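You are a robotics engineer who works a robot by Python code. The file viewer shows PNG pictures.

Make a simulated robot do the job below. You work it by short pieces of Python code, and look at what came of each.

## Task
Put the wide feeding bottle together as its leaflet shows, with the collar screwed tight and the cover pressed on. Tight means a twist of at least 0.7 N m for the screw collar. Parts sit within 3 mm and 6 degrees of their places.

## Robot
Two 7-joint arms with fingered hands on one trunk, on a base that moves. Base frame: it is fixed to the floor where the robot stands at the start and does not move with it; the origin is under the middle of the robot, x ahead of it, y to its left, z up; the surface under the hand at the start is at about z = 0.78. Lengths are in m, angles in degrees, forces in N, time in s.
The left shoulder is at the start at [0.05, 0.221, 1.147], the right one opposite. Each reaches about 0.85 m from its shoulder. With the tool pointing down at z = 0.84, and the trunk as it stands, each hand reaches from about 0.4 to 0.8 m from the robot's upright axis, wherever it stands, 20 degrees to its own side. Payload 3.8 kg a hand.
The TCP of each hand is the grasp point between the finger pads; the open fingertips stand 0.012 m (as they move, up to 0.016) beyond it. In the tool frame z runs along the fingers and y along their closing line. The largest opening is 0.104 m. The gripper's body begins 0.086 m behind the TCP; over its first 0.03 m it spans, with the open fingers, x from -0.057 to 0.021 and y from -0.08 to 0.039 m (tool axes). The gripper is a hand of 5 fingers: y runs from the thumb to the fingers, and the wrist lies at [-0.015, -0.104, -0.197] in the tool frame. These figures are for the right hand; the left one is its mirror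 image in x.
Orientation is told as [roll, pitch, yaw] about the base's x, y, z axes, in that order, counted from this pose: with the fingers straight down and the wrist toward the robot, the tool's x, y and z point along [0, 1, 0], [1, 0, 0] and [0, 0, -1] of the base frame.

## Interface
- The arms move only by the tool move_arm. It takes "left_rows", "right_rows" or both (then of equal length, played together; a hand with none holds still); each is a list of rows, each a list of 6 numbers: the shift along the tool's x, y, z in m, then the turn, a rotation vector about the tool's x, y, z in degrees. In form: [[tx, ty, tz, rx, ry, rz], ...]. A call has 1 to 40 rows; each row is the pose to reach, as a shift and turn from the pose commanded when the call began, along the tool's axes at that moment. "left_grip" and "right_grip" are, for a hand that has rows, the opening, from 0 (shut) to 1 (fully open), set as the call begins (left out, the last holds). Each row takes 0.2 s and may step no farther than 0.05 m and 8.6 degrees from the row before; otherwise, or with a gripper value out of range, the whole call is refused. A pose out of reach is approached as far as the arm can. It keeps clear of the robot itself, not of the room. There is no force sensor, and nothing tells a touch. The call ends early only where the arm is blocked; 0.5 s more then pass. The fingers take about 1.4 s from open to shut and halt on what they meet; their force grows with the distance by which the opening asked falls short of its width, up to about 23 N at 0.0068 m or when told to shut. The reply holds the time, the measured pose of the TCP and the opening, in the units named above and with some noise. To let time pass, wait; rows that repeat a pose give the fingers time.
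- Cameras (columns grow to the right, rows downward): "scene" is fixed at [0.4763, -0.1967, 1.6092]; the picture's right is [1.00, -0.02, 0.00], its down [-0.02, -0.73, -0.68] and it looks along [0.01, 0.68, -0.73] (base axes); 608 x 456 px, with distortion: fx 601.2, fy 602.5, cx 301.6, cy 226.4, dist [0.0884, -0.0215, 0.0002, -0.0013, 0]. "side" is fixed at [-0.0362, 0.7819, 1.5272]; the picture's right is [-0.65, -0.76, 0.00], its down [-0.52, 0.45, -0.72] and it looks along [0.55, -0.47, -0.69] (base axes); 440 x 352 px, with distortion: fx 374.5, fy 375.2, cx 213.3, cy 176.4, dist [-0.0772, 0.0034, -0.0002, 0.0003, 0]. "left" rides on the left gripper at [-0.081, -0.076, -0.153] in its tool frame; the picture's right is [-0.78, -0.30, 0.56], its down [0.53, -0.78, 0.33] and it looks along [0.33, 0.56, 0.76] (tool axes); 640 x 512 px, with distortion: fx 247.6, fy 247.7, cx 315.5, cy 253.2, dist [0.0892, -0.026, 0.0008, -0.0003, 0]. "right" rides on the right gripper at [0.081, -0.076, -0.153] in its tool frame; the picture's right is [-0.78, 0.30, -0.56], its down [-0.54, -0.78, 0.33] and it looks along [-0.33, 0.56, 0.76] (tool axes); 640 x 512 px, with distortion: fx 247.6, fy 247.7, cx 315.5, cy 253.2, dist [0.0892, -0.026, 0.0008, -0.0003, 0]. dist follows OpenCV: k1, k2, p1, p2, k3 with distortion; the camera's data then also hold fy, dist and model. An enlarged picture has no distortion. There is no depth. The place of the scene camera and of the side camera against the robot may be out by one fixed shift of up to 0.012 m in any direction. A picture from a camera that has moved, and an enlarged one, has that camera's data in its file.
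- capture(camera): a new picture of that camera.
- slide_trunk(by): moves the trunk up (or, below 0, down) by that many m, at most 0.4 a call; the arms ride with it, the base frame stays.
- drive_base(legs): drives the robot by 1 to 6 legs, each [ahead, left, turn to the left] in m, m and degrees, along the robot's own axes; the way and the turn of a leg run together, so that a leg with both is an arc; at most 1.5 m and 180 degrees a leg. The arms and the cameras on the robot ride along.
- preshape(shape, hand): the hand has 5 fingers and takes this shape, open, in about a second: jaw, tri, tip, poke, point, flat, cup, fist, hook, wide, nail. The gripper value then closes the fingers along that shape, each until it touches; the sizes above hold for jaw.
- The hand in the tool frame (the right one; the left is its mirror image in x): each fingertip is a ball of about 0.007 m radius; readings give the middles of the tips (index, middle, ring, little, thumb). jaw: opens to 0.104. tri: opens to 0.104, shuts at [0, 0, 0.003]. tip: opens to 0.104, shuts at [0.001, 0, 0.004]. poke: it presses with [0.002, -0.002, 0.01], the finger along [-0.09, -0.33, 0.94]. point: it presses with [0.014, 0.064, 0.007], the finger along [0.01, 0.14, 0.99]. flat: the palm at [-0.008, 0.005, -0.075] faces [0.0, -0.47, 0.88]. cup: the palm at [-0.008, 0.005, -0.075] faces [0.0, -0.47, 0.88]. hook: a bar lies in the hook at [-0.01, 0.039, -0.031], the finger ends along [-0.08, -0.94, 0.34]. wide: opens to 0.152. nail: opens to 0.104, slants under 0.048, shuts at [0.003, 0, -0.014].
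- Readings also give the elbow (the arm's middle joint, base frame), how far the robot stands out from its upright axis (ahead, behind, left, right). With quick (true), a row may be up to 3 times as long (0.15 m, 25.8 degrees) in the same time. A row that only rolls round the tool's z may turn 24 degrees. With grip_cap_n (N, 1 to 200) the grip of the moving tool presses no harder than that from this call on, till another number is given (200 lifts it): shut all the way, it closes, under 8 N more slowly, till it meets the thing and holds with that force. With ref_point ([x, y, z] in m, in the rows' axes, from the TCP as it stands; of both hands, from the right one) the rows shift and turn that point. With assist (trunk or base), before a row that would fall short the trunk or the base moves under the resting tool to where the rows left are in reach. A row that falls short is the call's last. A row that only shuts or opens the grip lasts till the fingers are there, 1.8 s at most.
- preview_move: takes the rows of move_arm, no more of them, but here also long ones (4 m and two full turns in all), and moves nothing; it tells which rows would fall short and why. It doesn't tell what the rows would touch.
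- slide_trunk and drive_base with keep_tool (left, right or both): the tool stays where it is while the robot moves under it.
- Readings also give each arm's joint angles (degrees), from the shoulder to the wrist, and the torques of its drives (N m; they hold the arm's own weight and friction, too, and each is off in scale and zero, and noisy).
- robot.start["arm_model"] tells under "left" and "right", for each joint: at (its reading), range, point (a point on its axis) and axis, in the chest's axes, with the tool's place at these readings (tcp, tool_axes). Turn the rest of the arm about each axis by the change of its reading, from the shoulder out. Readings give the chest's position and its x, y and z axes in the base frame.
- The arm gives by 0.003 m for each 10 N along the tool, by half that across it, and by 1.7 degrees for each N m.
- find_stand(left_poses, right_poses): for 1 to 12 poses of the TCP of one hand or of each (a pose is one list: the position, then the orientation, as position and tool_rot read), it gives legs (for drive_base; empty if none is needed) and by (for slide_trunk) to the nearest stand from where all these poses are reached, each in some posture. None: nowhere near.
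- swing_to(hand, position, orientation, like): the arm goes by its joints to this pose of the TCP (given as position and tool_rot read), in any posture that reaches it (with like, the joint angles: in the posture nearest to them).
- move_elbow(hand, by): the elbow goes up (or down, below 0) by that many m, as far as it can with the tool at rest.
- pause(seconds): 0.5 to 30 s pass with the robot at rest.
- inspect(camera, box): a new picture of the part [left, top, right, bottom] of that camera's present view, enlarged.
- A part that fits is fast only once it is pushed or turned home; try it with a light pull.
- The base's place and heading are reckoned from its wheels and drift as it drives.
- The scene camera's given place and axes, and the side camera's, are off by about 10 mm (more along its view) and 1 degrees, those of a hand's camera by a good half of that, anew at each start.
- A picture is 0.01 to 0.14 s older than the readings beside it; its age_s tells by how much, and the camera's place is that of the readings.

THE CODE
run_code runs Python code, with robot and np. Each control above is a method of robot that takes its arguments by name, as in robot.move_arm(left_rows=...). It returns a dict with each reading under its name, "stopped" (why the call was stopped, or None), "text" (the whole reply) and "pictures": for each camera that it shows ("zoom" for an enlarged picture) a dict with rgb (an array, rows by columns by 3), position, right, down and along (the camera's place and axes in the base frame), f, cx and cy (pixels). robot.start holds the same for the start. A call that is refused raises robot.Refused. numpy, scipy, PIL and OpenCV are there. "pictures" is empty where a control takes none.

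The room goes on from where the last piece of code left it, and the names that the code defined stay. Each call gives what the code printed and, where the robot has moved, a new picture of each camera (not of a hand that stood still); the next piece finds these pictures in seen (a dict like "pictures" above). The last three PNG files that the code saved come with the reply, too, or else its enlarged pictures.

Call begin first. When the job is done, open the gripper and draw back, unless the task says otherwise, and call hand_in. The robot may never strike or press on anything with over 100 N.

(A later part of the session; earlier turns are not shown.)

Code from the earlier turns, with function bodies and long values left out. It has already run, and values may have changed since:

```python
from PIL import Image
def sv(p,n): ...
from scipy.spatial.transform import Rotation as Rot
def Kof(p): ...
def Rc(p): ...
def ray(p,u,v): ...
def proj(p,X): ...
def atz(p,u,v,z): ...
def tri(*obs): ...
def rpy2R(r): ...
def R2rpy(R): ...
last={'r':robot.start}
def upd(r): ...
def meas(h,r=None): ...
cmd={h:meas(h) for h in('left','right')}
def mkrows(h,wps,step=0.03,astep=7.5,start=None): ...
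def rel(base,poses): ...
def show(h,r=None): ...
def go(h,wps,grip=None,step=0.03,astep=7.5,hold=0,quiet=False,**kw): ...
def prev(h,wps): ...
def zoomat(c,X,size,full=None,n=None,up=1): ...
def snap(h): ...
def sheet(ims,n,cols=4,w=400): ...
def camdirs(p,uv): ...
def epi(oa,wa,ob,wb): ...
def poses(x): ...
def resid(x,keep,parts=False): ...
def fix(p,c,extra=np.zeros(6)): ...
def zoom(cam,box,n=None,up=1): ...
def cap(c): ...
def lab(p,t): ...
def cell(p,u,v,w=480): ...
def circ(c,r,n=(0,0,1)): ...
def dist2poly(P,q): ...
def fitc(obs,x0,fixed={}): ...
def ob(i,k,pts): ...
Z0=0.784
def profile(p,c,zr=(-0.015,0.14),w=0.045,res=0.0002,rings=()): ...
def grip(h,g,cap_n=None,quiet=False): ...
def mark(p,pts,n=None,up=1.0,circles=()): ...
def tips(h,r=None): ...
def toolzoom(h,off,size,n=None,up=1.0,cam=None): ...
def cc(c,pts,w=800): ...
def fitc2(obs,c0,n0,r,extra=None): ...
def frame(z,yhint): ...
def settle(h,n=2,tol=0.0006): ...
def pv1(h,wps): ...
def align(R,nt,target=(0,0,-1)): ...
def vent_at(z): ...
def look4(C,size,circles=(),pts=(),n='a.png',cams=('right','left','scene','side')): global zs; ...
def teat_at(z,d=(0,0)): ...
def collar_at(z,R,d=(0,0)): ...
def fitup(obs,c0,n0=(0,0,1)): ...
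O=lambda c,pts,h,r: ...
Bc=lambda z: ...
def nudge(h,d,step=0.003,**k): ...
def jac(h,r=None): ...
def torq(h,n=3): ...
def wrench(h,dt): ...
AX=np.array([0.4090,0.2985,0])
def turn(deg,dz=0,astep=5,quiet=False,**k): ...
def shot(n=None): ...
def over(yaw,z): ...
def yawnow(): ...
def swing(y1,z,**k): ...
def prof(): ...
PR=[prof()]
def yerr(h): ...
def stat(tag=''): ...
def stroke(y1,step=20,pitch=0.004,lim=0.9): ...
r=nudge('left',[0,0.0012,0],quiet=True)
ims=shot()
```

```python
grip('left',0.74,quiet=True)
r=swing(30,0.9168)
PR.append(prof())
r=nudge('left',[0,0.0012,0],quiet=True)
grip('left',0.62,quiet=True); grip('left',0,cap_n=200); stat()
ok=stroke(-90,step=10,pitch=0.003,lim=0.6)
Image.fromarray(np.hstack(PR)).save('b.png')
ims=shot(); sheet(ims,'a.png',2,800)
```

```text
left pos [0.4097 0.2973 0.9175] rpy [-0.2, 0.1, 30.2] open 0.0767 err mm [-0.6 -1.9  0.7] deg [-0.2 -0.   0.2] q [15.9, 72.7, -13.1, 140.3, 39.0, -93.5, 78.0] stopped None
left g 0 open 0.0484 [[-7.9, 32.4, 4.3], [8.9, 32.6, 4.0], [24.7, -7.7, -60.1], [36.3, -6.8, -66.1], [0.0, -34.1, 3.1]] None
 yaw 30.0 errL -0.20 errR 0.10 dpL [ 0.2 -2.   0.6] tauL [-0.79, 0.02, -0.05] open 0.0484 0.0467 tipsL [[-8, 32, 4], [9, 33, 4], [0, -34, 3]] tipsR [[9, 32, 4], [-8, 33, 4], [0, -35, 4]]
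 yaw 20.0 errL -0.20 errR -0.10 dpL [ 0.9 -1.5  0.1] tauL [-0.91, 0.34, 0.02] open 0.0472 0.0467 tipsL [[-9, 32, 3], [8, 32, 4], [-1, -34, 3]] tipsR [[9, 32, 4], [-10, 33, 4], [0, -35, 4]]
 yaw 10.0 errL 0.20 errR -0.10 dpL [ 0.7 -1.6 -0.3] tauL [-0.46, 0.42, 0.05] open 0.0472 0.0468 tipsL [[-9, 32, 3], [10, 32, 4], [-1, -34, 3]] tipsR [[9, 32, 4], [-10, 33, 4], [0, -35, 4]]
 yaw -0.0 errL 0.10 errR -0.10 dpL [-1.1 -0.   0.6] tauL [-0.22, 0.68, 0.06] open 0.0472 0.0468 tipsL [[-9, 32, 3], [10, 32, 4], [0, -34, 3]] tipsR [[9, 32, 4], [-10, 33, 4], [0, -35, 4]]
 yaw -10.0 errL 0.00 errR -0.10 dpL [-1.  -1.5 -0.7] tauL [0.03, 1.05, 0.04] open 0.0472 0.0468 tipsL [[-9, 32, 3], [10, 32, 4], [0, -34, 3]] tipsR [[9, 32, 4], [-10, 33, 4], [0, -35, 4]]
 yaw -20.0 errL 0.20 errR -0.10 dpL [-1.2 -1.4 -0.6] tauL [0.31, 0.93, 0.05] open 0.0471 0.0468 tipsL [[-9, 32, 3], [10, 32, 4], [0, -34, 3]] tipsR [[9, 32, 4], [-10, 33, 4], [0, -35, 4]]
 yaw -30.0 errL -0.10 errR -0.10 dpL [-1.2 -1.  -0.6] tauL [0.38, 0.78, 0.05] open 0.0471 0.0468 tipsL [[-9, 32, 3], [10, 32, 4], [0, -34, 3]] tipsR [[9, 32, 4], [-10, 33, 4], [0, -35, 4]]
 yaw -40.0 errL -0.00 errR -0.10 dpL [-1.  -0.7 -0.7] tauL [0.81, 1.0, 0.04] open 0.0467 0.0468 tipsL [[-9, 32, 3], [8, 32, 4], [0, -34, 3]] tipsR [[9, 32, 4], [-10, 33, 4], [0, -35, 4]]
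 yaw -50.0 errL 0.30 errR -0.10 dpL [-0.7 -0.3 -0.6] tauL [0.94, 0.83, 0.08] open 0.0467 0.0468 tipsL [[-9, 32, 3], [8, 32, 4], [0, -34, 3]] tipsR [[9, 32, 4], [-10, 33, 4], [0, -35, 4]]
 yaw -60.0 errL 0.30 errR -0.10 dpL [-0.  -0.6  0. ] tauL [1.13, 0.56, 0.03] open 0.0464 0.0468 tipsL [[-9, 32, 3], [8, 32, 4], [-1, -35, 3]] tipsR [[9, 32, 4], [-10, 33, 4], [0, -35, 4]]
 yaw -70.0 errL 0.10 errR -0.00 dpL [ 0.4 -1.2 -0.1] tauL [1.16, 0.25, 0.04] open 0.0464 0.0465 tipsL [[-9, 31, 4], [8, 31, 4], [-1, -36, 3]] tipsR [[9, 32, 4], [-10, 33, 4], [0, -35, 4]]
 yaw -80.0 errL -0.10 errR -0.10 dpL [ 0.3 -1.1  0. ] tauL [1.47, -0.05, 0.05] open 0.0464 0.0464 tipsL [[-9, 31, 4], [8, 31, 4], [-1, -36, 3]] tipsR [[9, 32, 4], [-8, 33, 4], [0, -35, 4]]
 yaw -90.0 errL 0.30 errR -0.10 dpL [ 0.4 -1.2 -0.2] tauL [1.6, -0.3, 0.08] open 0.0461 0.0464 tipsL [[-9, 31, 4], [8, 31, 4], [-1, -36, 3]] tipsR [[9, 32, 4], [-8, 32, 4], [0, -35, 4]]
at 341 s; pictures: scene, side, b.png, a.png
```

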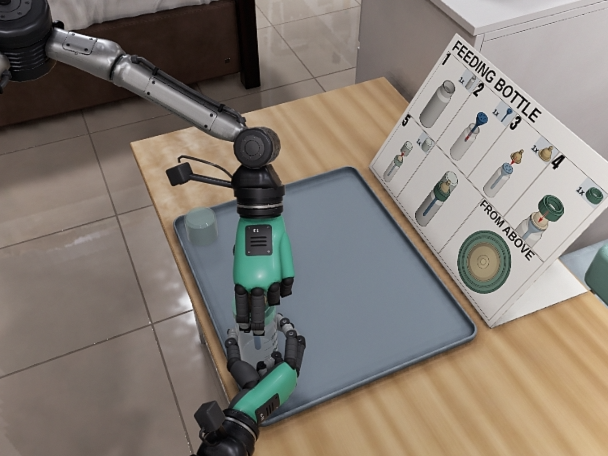

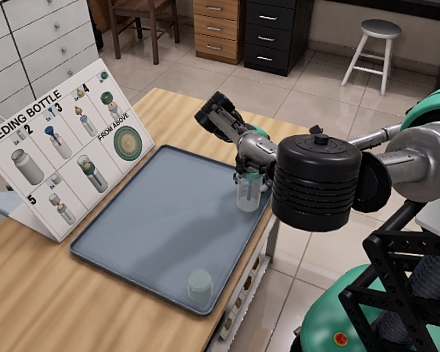

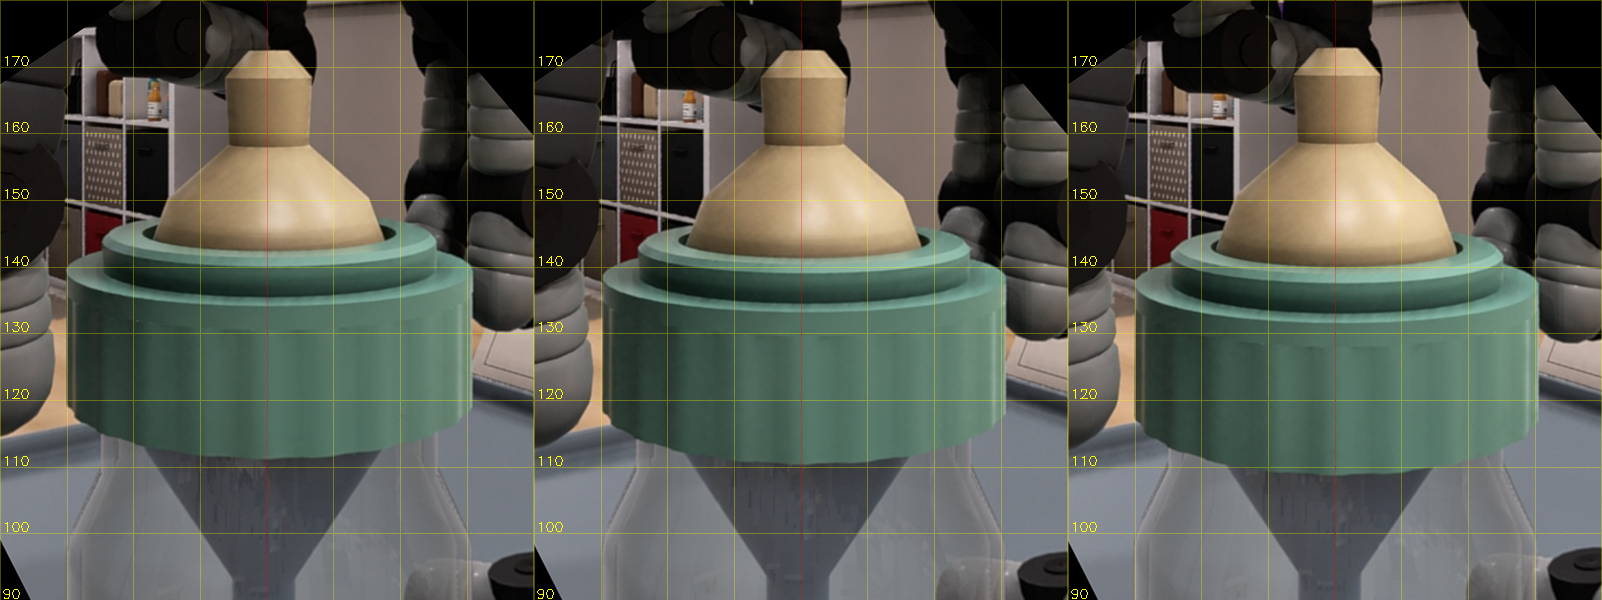

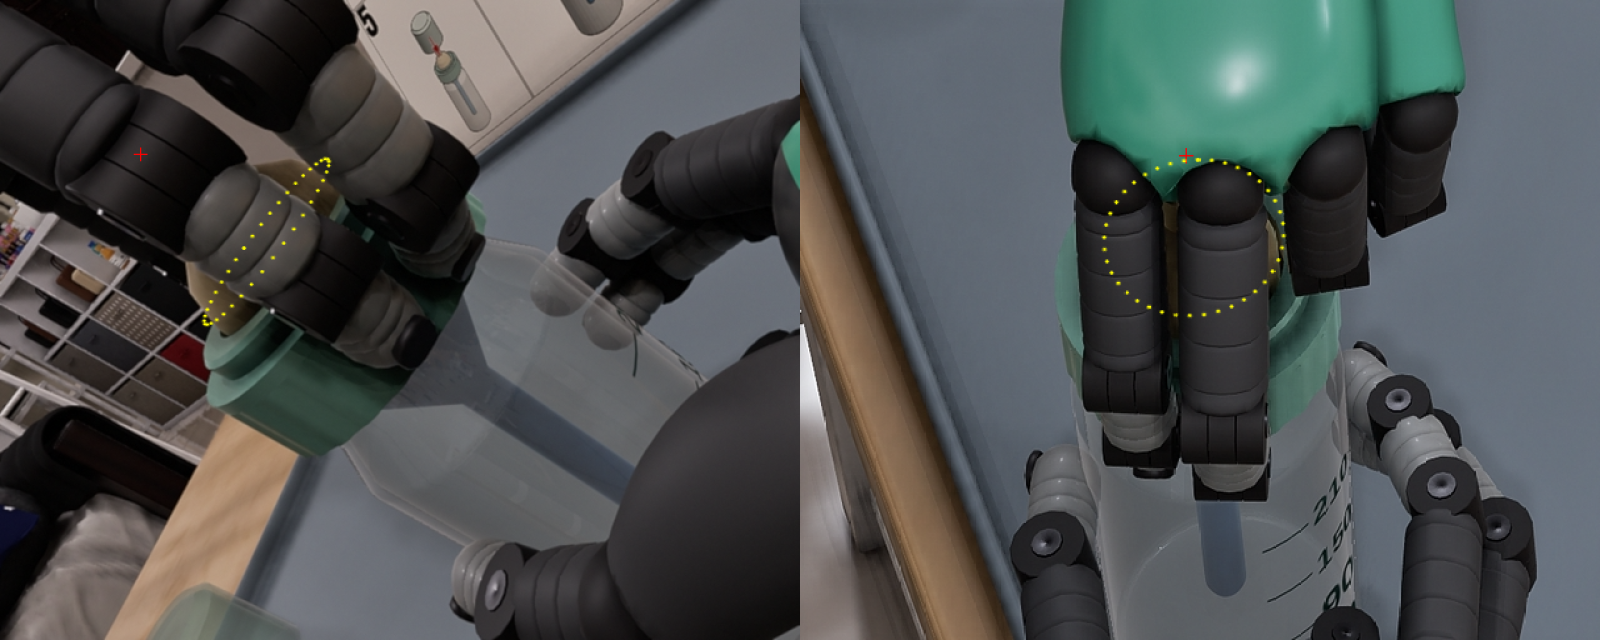

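```python
grip('left',0.74,quiet=True)
r=swing(30,0.9156); print(r['left_elbow'])
PR.append(prof())
r=nudge('left',[0,0.0008,0],quiet=True)
grip('left',0.62,quiet=True); grip('left',0,cap_n=200); stat()
ok=stroke(-90,step=10,pitch=0.0035,lim=0.6)
Image.fromarray(np.hstack(PR[-3:])).save('b.png')
ims=shot(); sheet(ims,'a.png',2,800)
```

```text
left pos [0.4093 0.2978 0.9165] rpy [-0.2, -0.2, 29.8] open 0.0769 err mm [-1.  -1.4  0.9] deg [-0.1 -0.3 -0.2] q [-18.3, 105.4, 14.8, 140.5, 50.5, -72.9, 98.1] stopped None
[0.1118, 0.5019, 1.2152]
left g 0 open 0.0488 [[-9.0, 32.1, 3.9], [9.2, 32.2, 2.9], [24.4, -7.0, -59.5], [36.4, -7.1, -66.2], [-0.2, -33.7, 3.6]] None
 yaw 30.0 errL -0.20 errR 0.00 dpL [-0.6 -1.   0. ] tauL [-0.87, -0.26, -0.04] open 0.0488 0.0466 tipsL [[-9, 32, 4], [9, 32, 3], [0, -34, 4]] tipsR [[7, 32, 4], [-9, 34, 4], [0, -35, 3]]
 yaw 20.0 errL -0.10 errR -0.10 dpL [-1.2 -0.9  0.8] tauL [-0.88, 0.24, 0.03] open 0.0474 0.0466 tipsL [[-9, 32, 4], [10, 32, 4], [0, -34, 4]] tipsR [[7, 32, 4], [-9, 34, 4], [0, -35, 3]]
 yaw 10.0 errL -0.00 errR -0.10 dpL [-1.3 -0.9  0.8] tauL [-0.67, 0.41, 0.01] open 0.0473 0.0466 tipsL [[-9, 32, 4], [10, 32, 4], [0, -34, 4]] tipsR [[7, 32, 4], [-9, 34, 4], [0, -35, 3]]
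 yaw 0.0 errL -0.10 errR -0.10 dpL [-1.5 -0.4  0.7] tauL [-0.71, 0.65, -0.11] open 0.0472 0.0466 tipsL [[-9, 32, 4], [10, 32, 4], [1, -34, 3]] tipsR [[7, 32, 4], [-9, 34, 4], [0, -35, 3]]
 yaw -10.0 errL 0.10 errR -0.10 dpL [ 0.  -1.7  0.1] tauL [-0.69, 0.84, -0.05] open 0.0469 0.0466 tipsL [[-9, 32, 4], [10, 32, 4], [1, -34, 3]] tipsR [[7, 32, 4], [-9, 34, 4], [0, -35, 3]]
 yaw -20.0 errL 0.30 errR -0.10 dpL [-0.5 -1.3 -0. ] tauL [-0.23, 0.83, -0.06] open 0.0469 0.0466 tipsL [[-9, 32, 4], [10, 32, 4], [1, -34, 3]] tipsR [[7, 32, 4], [-9, 34, 4], [0, -35, 3]]
 yaw -30.0 errL -0.00 errR -0.10 dpL [-1.1 -0.8 -0.4] tauL [0.25, 0.71, 0.03] open 0.0469 0.0466 tipsL [[-8, 32, 4], [9, 32, 4], [0, -34, 3]] tipsR [[7, 32, 4], [-9, 34, 4], [0, -35, 3]]
 yaw -40.0 errL 0.30 errR -0.30 dpL [-1.4 -1.4  1.1] tauL [0.57, 0.79, -0.1] open 0.0468 0.0471 tipsL [[-8, 32, 4], [9, 32, 4], [-1, -34, 2]] tipsR [[7, 32, 4], [-10, 32, 4], [0, -35, 3]]
 yaw -50.0 errL 0.80 errR -0.30 dpL [-1.4 -0.8  0.9] tauL [0.69, 0.43, -0.23] open 0.0471 0.0471 tipsL [[-8, 32, 4], [9, 32, 4], [-1, -34, 2]] tipsR [[9, 32, 4], [-10, 32, 4], [0, -35, 3]]
at 357 s; pictures: scene, left, side, b.png, a.png
```

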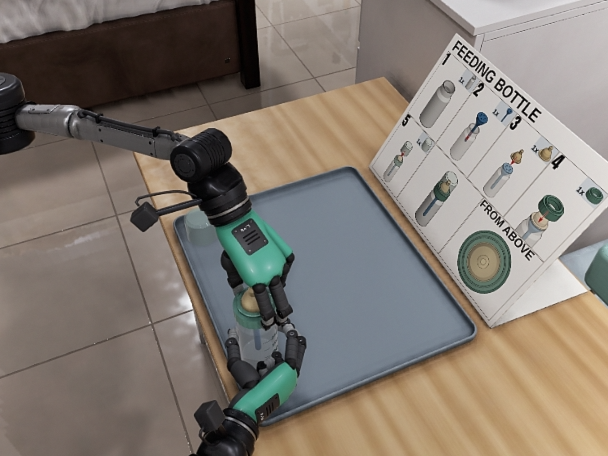

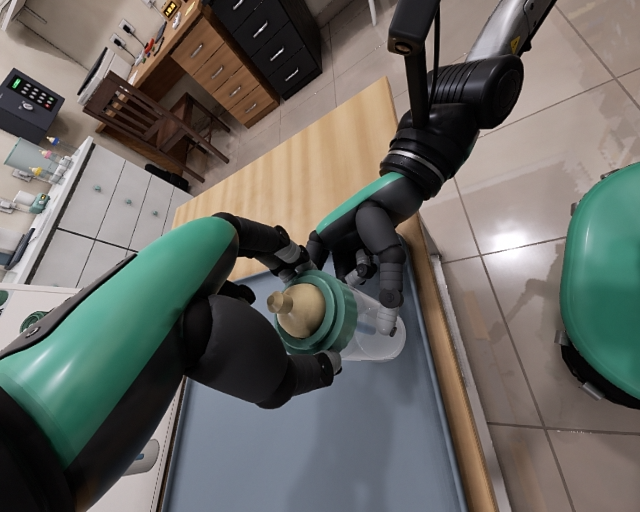

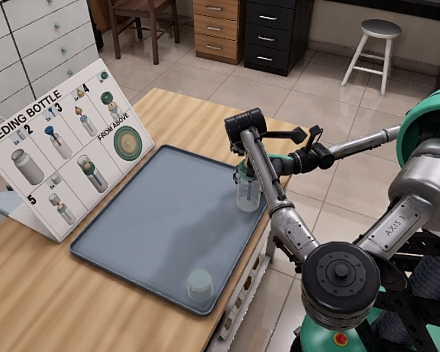

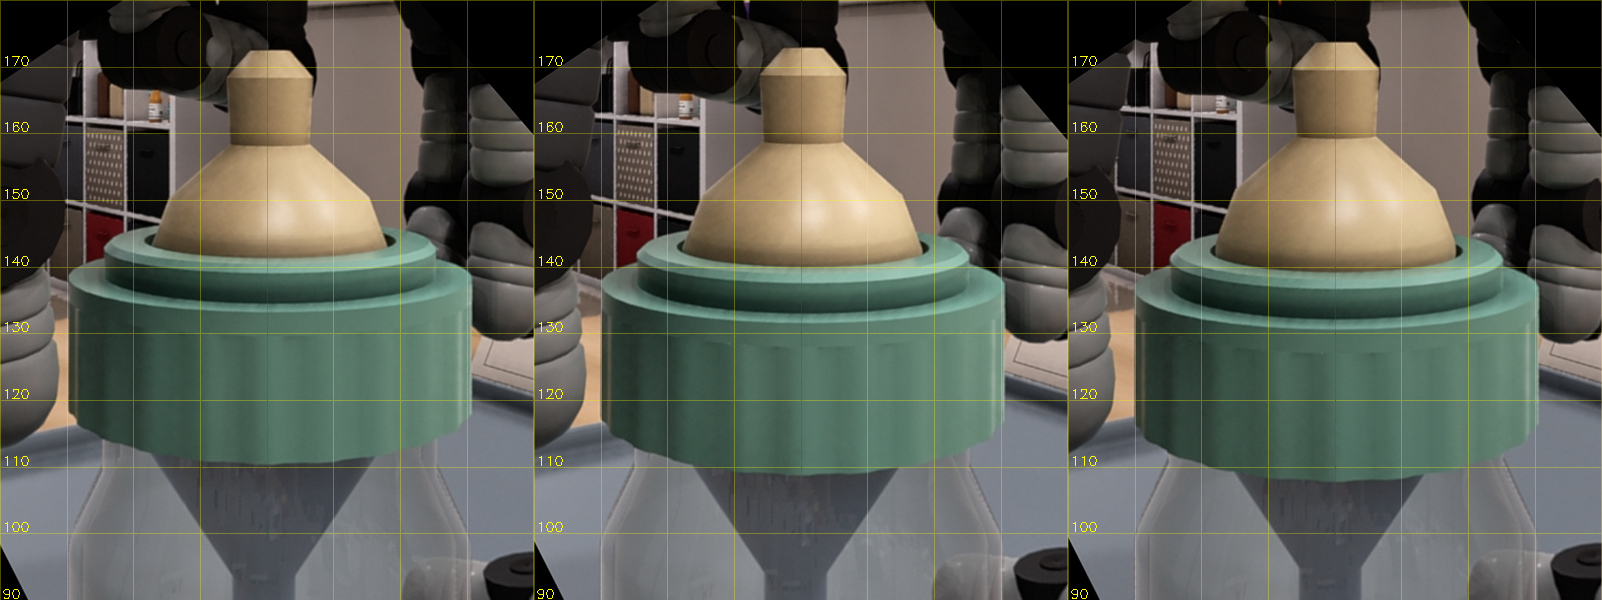

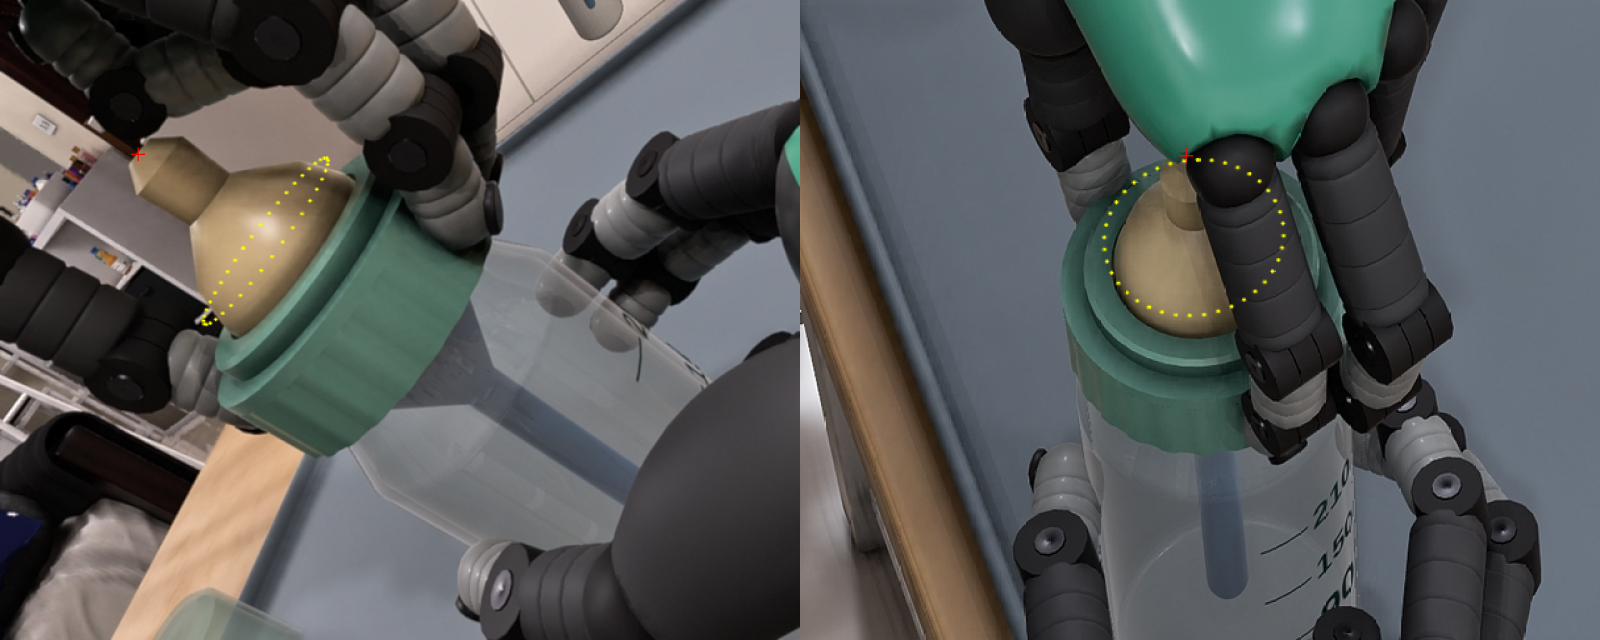

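```python
def avg(n=3):
    e=[];t=[];tr=[]
    for i in range(n):
        r=upd(robot.pause(seconds=0.5)); e.append((yerr('left'),yerr('right'))); t.append(r['left_joint torques']);tr.append(r['right_joint torques'])
    return np.mean(e,0),np.mean(t,0),np.mean(tr,0)
def slipshot():
    return [zoom('left',[270,255,370,375])['rgb'],zoomat('scene',Bc(0.85),0.09)['rgb']]
LOG=[]; ims=slipshot()
e,t,tr=avg(); LOG.append((yawnow(),e,t,tr,jac('left')[0])); print(e,t,tr)
for k in range(4):
    r=turn(-4,0,astep=2,quiet=True); e,t,tr=avg(); LOG.append((yawnow(),e,t,tr,jac('left')[0])); stat(); print('   ',e.round(2),t.round(2),tr.round(2))
    if k%2==1: ims+=slipshot()
    if r['stopped'] or e[0]>1.9: break
ims+=slipshot()
sheet(ims[0::2]+ims[1::2],'a.png',len(ims)//2,480)
```

```text
[ 0.2999 -0.5332] [ 5.15    7.5433  6.46    2.0467  0.4967  0.5367 -0.2567] [13.9967 -7.3967  4.7767  4.6867 -0.09   -0.9067  0.    ]
 yaw -54.0 errL 0.80 errR -0.70 dpL [-1.1 -1.1 -0.7] tauL [0.64, 0.09, -0.29] open 0.0466 0.0468 tipsL [[-8, 32, 4], [9, 32, 4], [0, -34, 3]] tipsR [[8, 32, 4], [-10, 32, 4], [0, -35, 3]]
    [ 0.8 -0.7] [ 5.11  8.07  6.16  2.25  0.65  0.09 -0.29] [14.02 -6.46  4.55  4.18 -0.12 -0.71  0.01]
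 yaw -58.0 errL 1.00 errR -0.80 dpL [-0.6 -0.9 -0.7] tauL [0.58, 0.0, -0.39] open 0.0469 0.0468 tipsL [[-9, 32, 4], [9, 32, 4], [0, -34, 3]] tipsR [[8, 32, 4], [-10, 32, 4], [0, -35, 3]]
    [ 1.  -0.8] [ 5.43  8.27  6.27  2.12  0.58  0.03 -0.38] [13.82 -6.17  4.39  4.08 -0.09 -0.57  0.01]
 yaw -62.0 errL 1.50 errR -1.00 dpL [-0.8 -0.5 -0.6] tauL [0.69, -0.14, -0.45] open 0.0469 0.0457 tipsL [[-9, 32, 4], [9, 32, 4], [0, -34, 3]] tipsR [[9, 32, 4], [-9, 32, 4], [0, -35, 3]]
    [ 1.5  -0.87] [ 6.08  8.65  7.09  1.99  0.67 -0.12 -0.44] [14.14 -5.8   4.33  3.9  -0.14 -0.55 -0.04]
 yaw -66.0 errL 1.20 errR -1.10 dpL [ 0.6  0.3 -0.2] tauL [0.56, -0.04, -0.51] open 0.0469 0.0457 tipsL [[-9, 32, 4], [9, 32, 4], [0, -34, 3]] tipsR [[9, 32, 4], [-9, 32, 4], [0, -35, 3]]
    [ 1.2 -1.1] [ 6.6   8.83  7.34  1.53  0.56 -0.06 -0.53] [13.88 -5.64  4.08  3.9  -0.17 -0.56 -0.08]
at 368 s; pictures: scene, left, side, a.png
```

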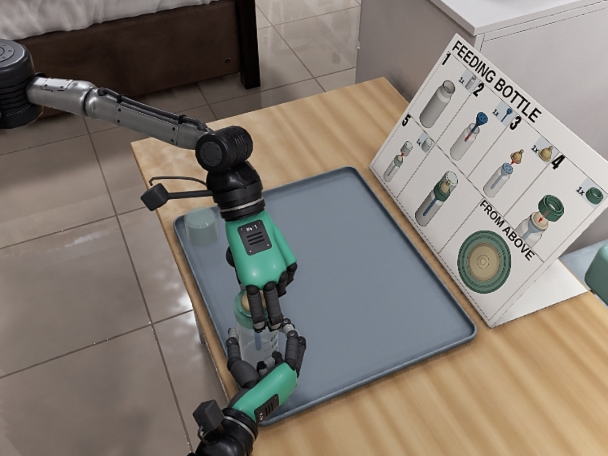

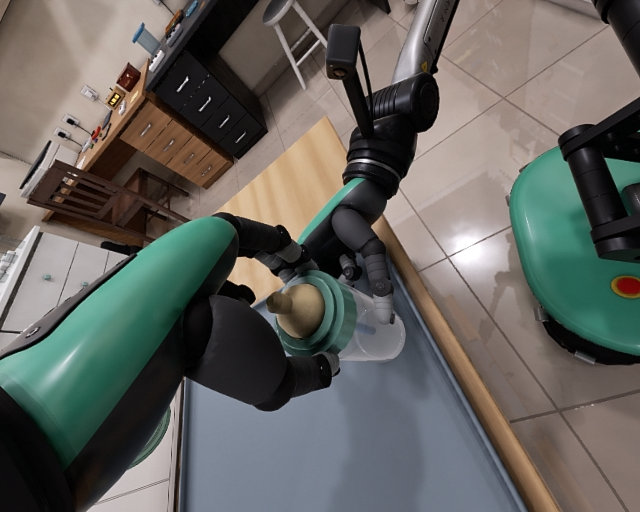

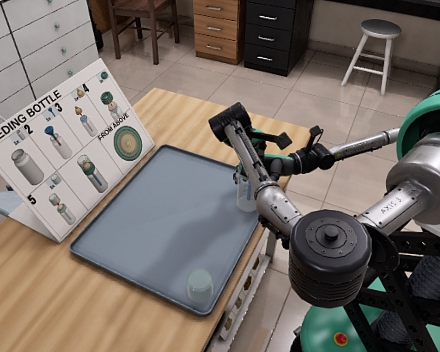

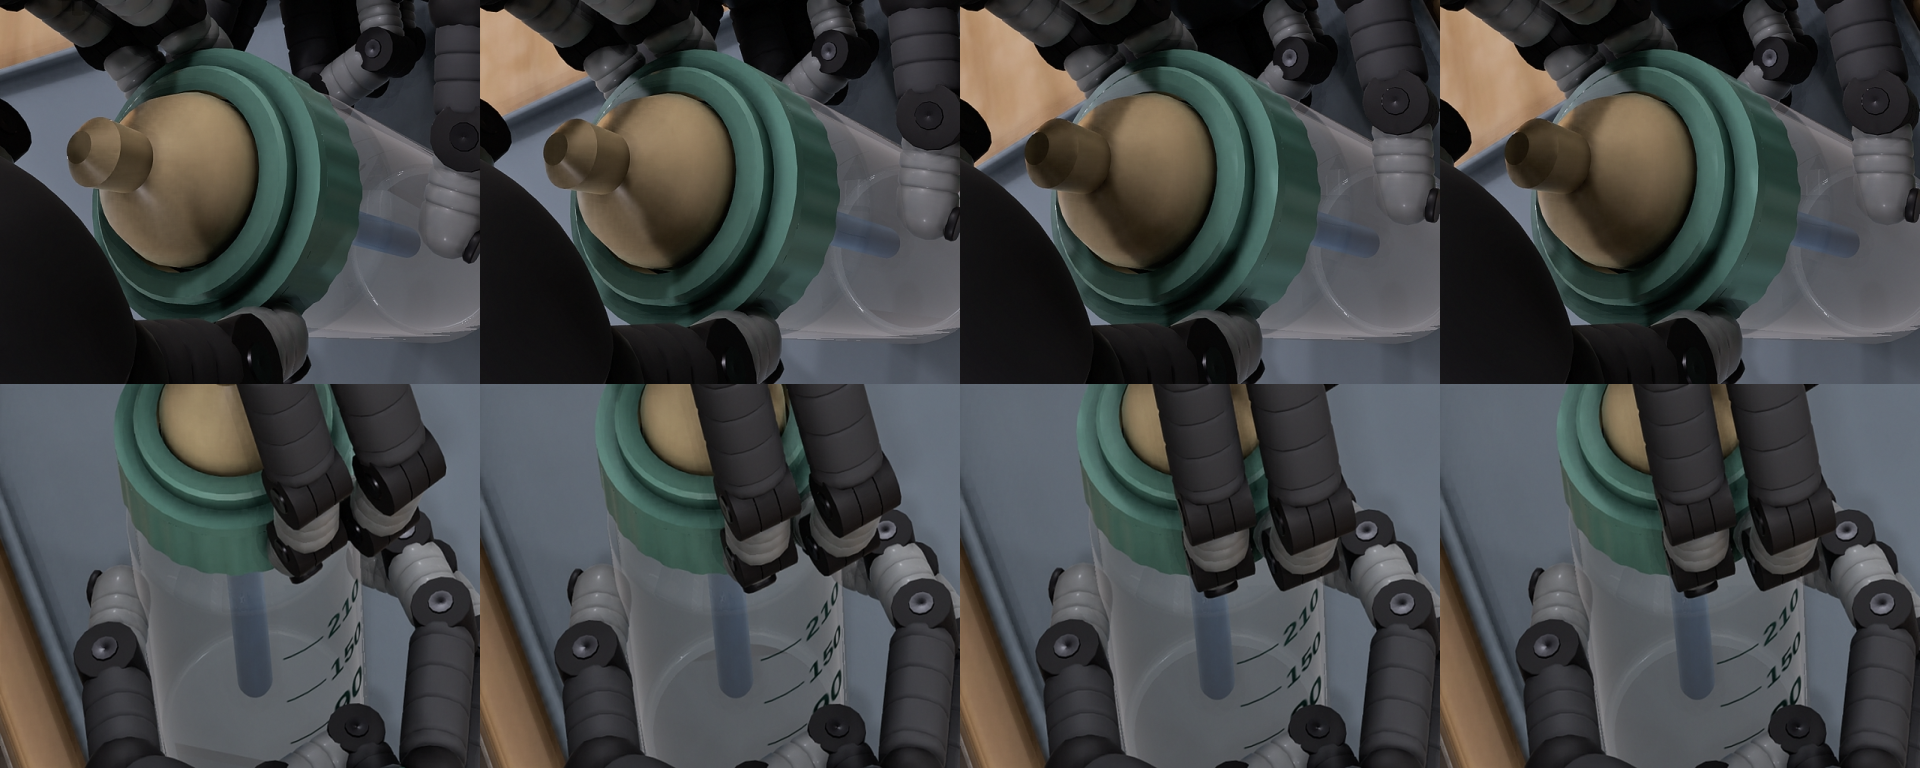

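```python
ims=slipshot()
for k in range(6):
    r=turn(-4,0,astep=2,quiet=True); e,t,tr=avg(2); LOG.append((yawnow(),e,t,tr,jac('left')[0])); stat(); print('   ',e.round(2),t.round(2),tr.round(2))
    if k%2==1: ims+=slipshot()
    if r['stopped'] or t[6]<-0.80: break
if k%2==0: ims+=slipshot()
sheet(ims[0::2]+ims[1::2],'a.png',len(ims)//2,480)
```

```text
yaw -70.0 errL 1.30 errR -1.30 dpL [ 0.9 -1.3  0.7] tauL [0.49, -0.16, -0.53] open 0.0468 0.0457 tipsL [[-8, 32, 4], [9, 31, 4], [-1, -34, 3]] tipsR [[9, 32, 4], [-9, 32, 4], [0, -35, 3]]
    [ 1.3 -1.3] [ 6.64  9.16  7.52  1.03  0.5  -0.2  -0.55] [13.7  -5.75  4.08  4.14 -0.25 -0.5  -0.08]
 yaw -74.0 errL 1.50 errR -1.40 dpL [ 0.7 -1.7  0.6] tauL [0.32, -0.52, -0.63] open 0.0466 0.0457 tipsL [[-9, 32, 3], [8, 32, 4], [1, -34, 3]] tipsR [[9, 32, 4], [-9, 32, 4], [0, -35, 3]]
    [ 1.5  -1.35] [ 7.53  8.43  7.2   0.63  0.34 -0.55 -0.62] [13.43 -5.69  4.6   3.96 -0.22 -0.5  -0.08]
 yaw -78.0 errL 1.50 errR -1.50 dpL [ 0.6 -1.3 -0.7] tauL [0.43, -0.8, -0.63] open 0.0466 0.0456 tipsL [[-9, 32, 3], [8, 32, 4], [1, -34, 3]] tipsR [[9, 32, 4], [-9, 32, 4], [0, -36, 3]]
    [ 1.55 -1.5 ] [ 7.1   8.68  6.97  0.82  0.43 -0.83 -0.61] [14.76 -5.05  4.16  3.76 -0.16 -0.52  0.03]
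 yaw -82.0 errL 0.70 errR -0.80 dpL [-0.1 -3.3  1.2] tauL [-0.37, -0.67, -0.46] open 0.0467 0.0448 tipsL [[-9, 32, 4], [9, 33, 3], [2, -34, 3]] tipsR [[9, 32, 4], [-9, 32, 4], [1, -34, 3]]
    [ 0.75 -0.75] [ 6.94  8.66  6.54 -1.54 -0.4  -0.68 -0.48] [15.55 -3.72  5.69  3.9   0.01 -1.17  0.02]
 yaw -86.0 errL 0.80 errR -0.80 dpL [ 0.5 -3.1  1.3] tauL [-0.53, -0.86, -0.47] open 0.047 0.0447 tipsL [[-9, 32, 4], [9, 32, 4], [1, -33, 2]] tipsR [[8, 31, 4], [-8, 32, 4], [1, -34, 3]]
    [ 0.8 -0.8] [ 7.47  8.02  5.91 -1.39 -0.52 -0.9  -0.45] [15.5  -3.06  6.13  3.14 -0.06 -1.    0.01]
 yaw -90.0 errL 1.00 errR -1.00 dpL [-0.1 -3.   1.5] tauL [-0.58, -1.39, -0.44] open 0.0474 0.0446 tipsL [[-9, 33, 4], [9, 32, 3], [-2, -34, 4]] tipsR [[8, 31, 4], [-7, 31, 4], [1, -34, 3]]
    [ 1. -1.] [ 7.4   7.43  5.53 -1.06 -0.59 -1.41 -0.44] [15.54 -2.5   6.68  2.78 -0.02 -0.79  0.07]
at 379 s; pictures: scene, left, side, a.png
```

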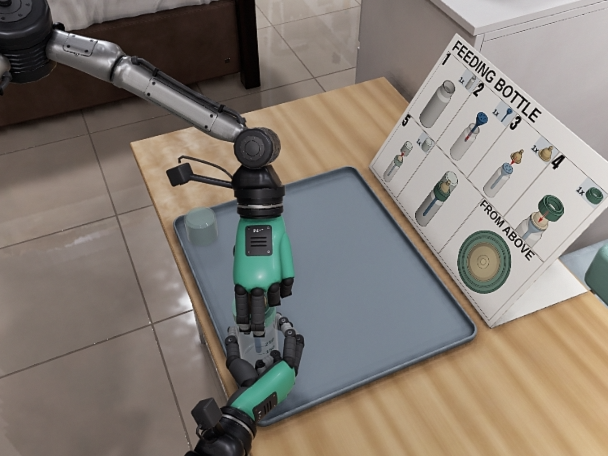

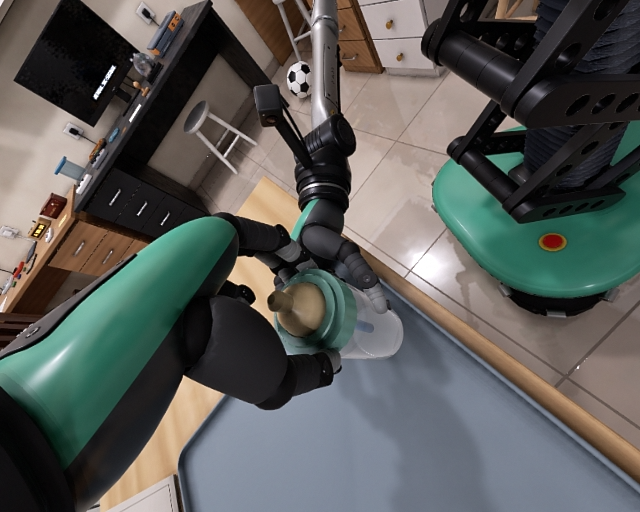

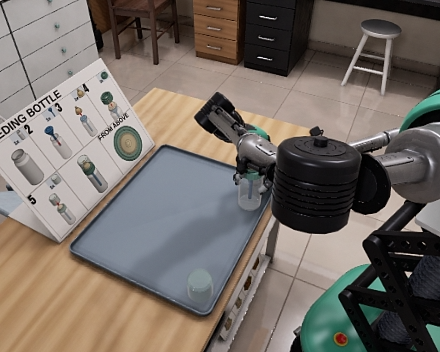

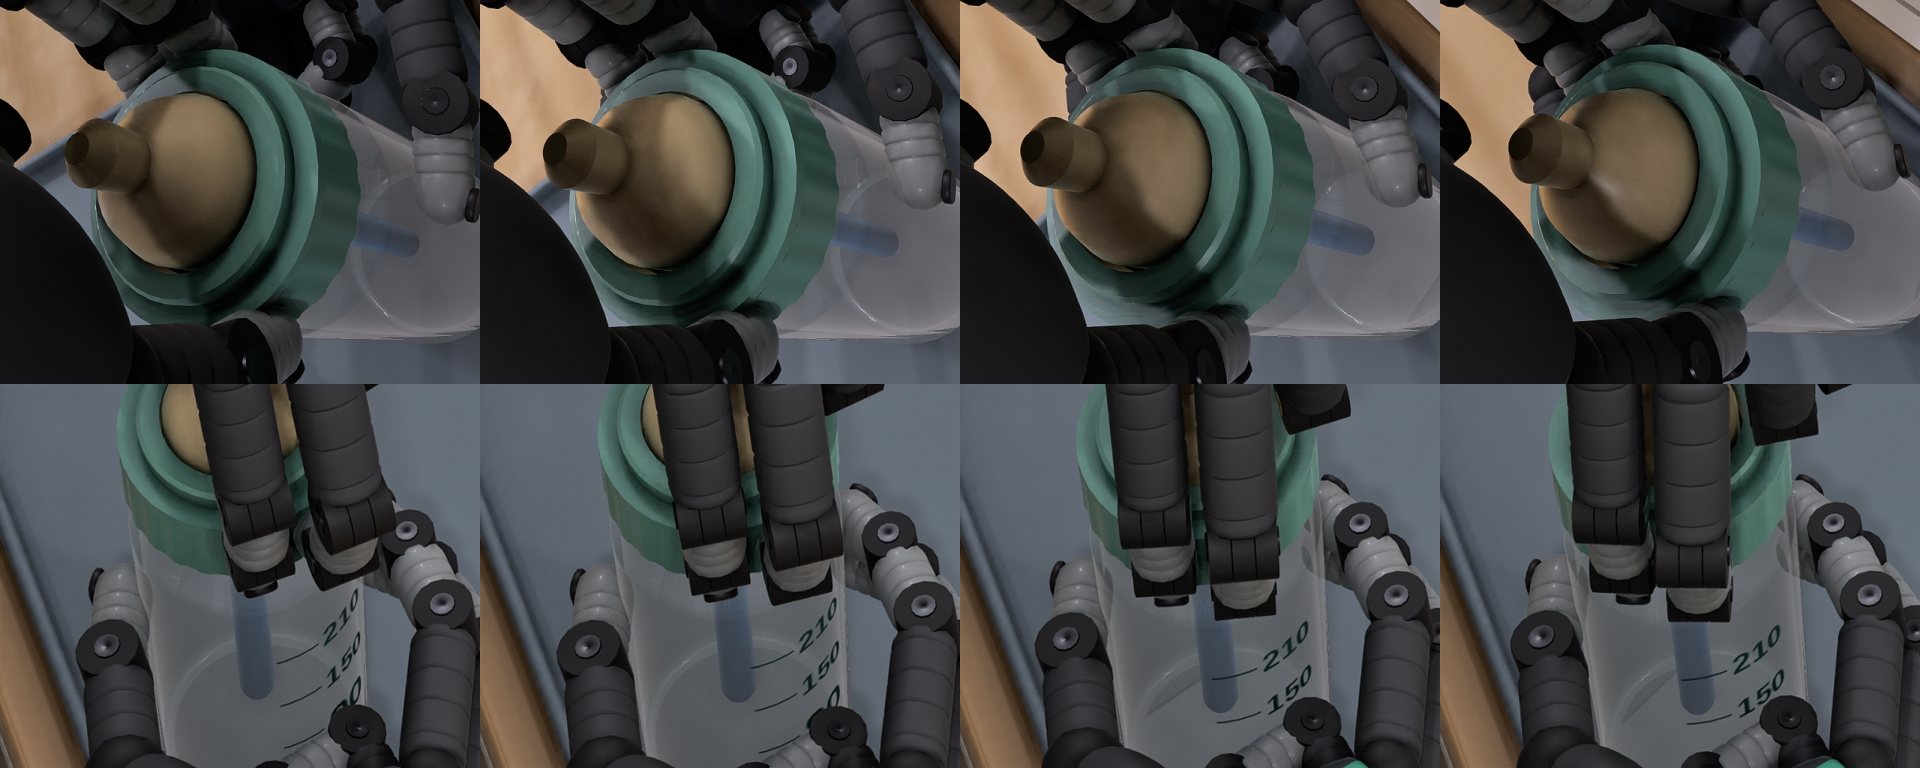

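```python
for k in range(3):
    r=turn(2,0,astep=2,quiet=True); stat()
    if yerr('left')<0.35: break
for g in (0.5,0.6,0.72): grip('right',g,quiet=True)
stat()
r=turn(25,0,astep=4,quiet=True); stat()
look4(Bc(0.87),0.2,[circ(Bc(0.786),0.029),circ(Bc(0.9245),0.0189)],[Bc(0.956)])
```

```text
yaw -88.0 errL 0.70 errR -0.90 dpL [-0.2 -2.7  1.4] tauL [-0.53, -0.86, -0.36] open 0.0474 0.0446 tipsL [[-8, 33, 5], [9, 33, 3], [0, -33, 4]] tipsR [[8, 31, 4], [-7, 31, 4], [1, -34, 3]]
 yaw -86.0 errL 0.70 errR -0.80 dpL [-2.2 -2.3 -0.3] tauL [-0.8, -0.74, -0.38] open 0.0473 0.0446 tipsL [[-8, 33, 5], [9, 33, 3], [1, -33, 3]] tipsR [[8, 31, 4], [-7, 31, 4], [1, -34, 3]]
 yaw -84.0 errL 0.50 errR -0.80 dpL [-0.1 -1.5 -0.3] tauL [-0.5, -0.64, -0.34] open 0.047 0.0447 tipsL [[-9, 33, 4], [8, 33, 3], [1, -33, 4]] tipsR [[8, 31, 4], [-8, 32, 4], [1, -34, 3]]
 yaw -84.0 errL -0.00 errR 0.00 dpL [-0.9 -1.1 -0.2] tauL [0.55, 0.13, 0.0] open 0.0463 0.0745 tipsL [[-8, 31, 4], [9, 31, 4], [-1, -34, 3]] tipsR [[9, 44, 3], [-9, 44, 3], [0, -44, 3]]
 yaw -59.0 errL -0.10 errR 0.00 dpL [-0.7 -1.5  1. ] tauL [0.25, 0.46, 0.02] open 0.0458 0.0745 tipsL [[-9, 31, 4], [9, 32, 4], [0, -34, 3]] tipsR [[9, 44, 3], [-9, 44, 3], [0, -44, 3]]
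at 385 s; pictures: scene, right, left, side, a.png
```

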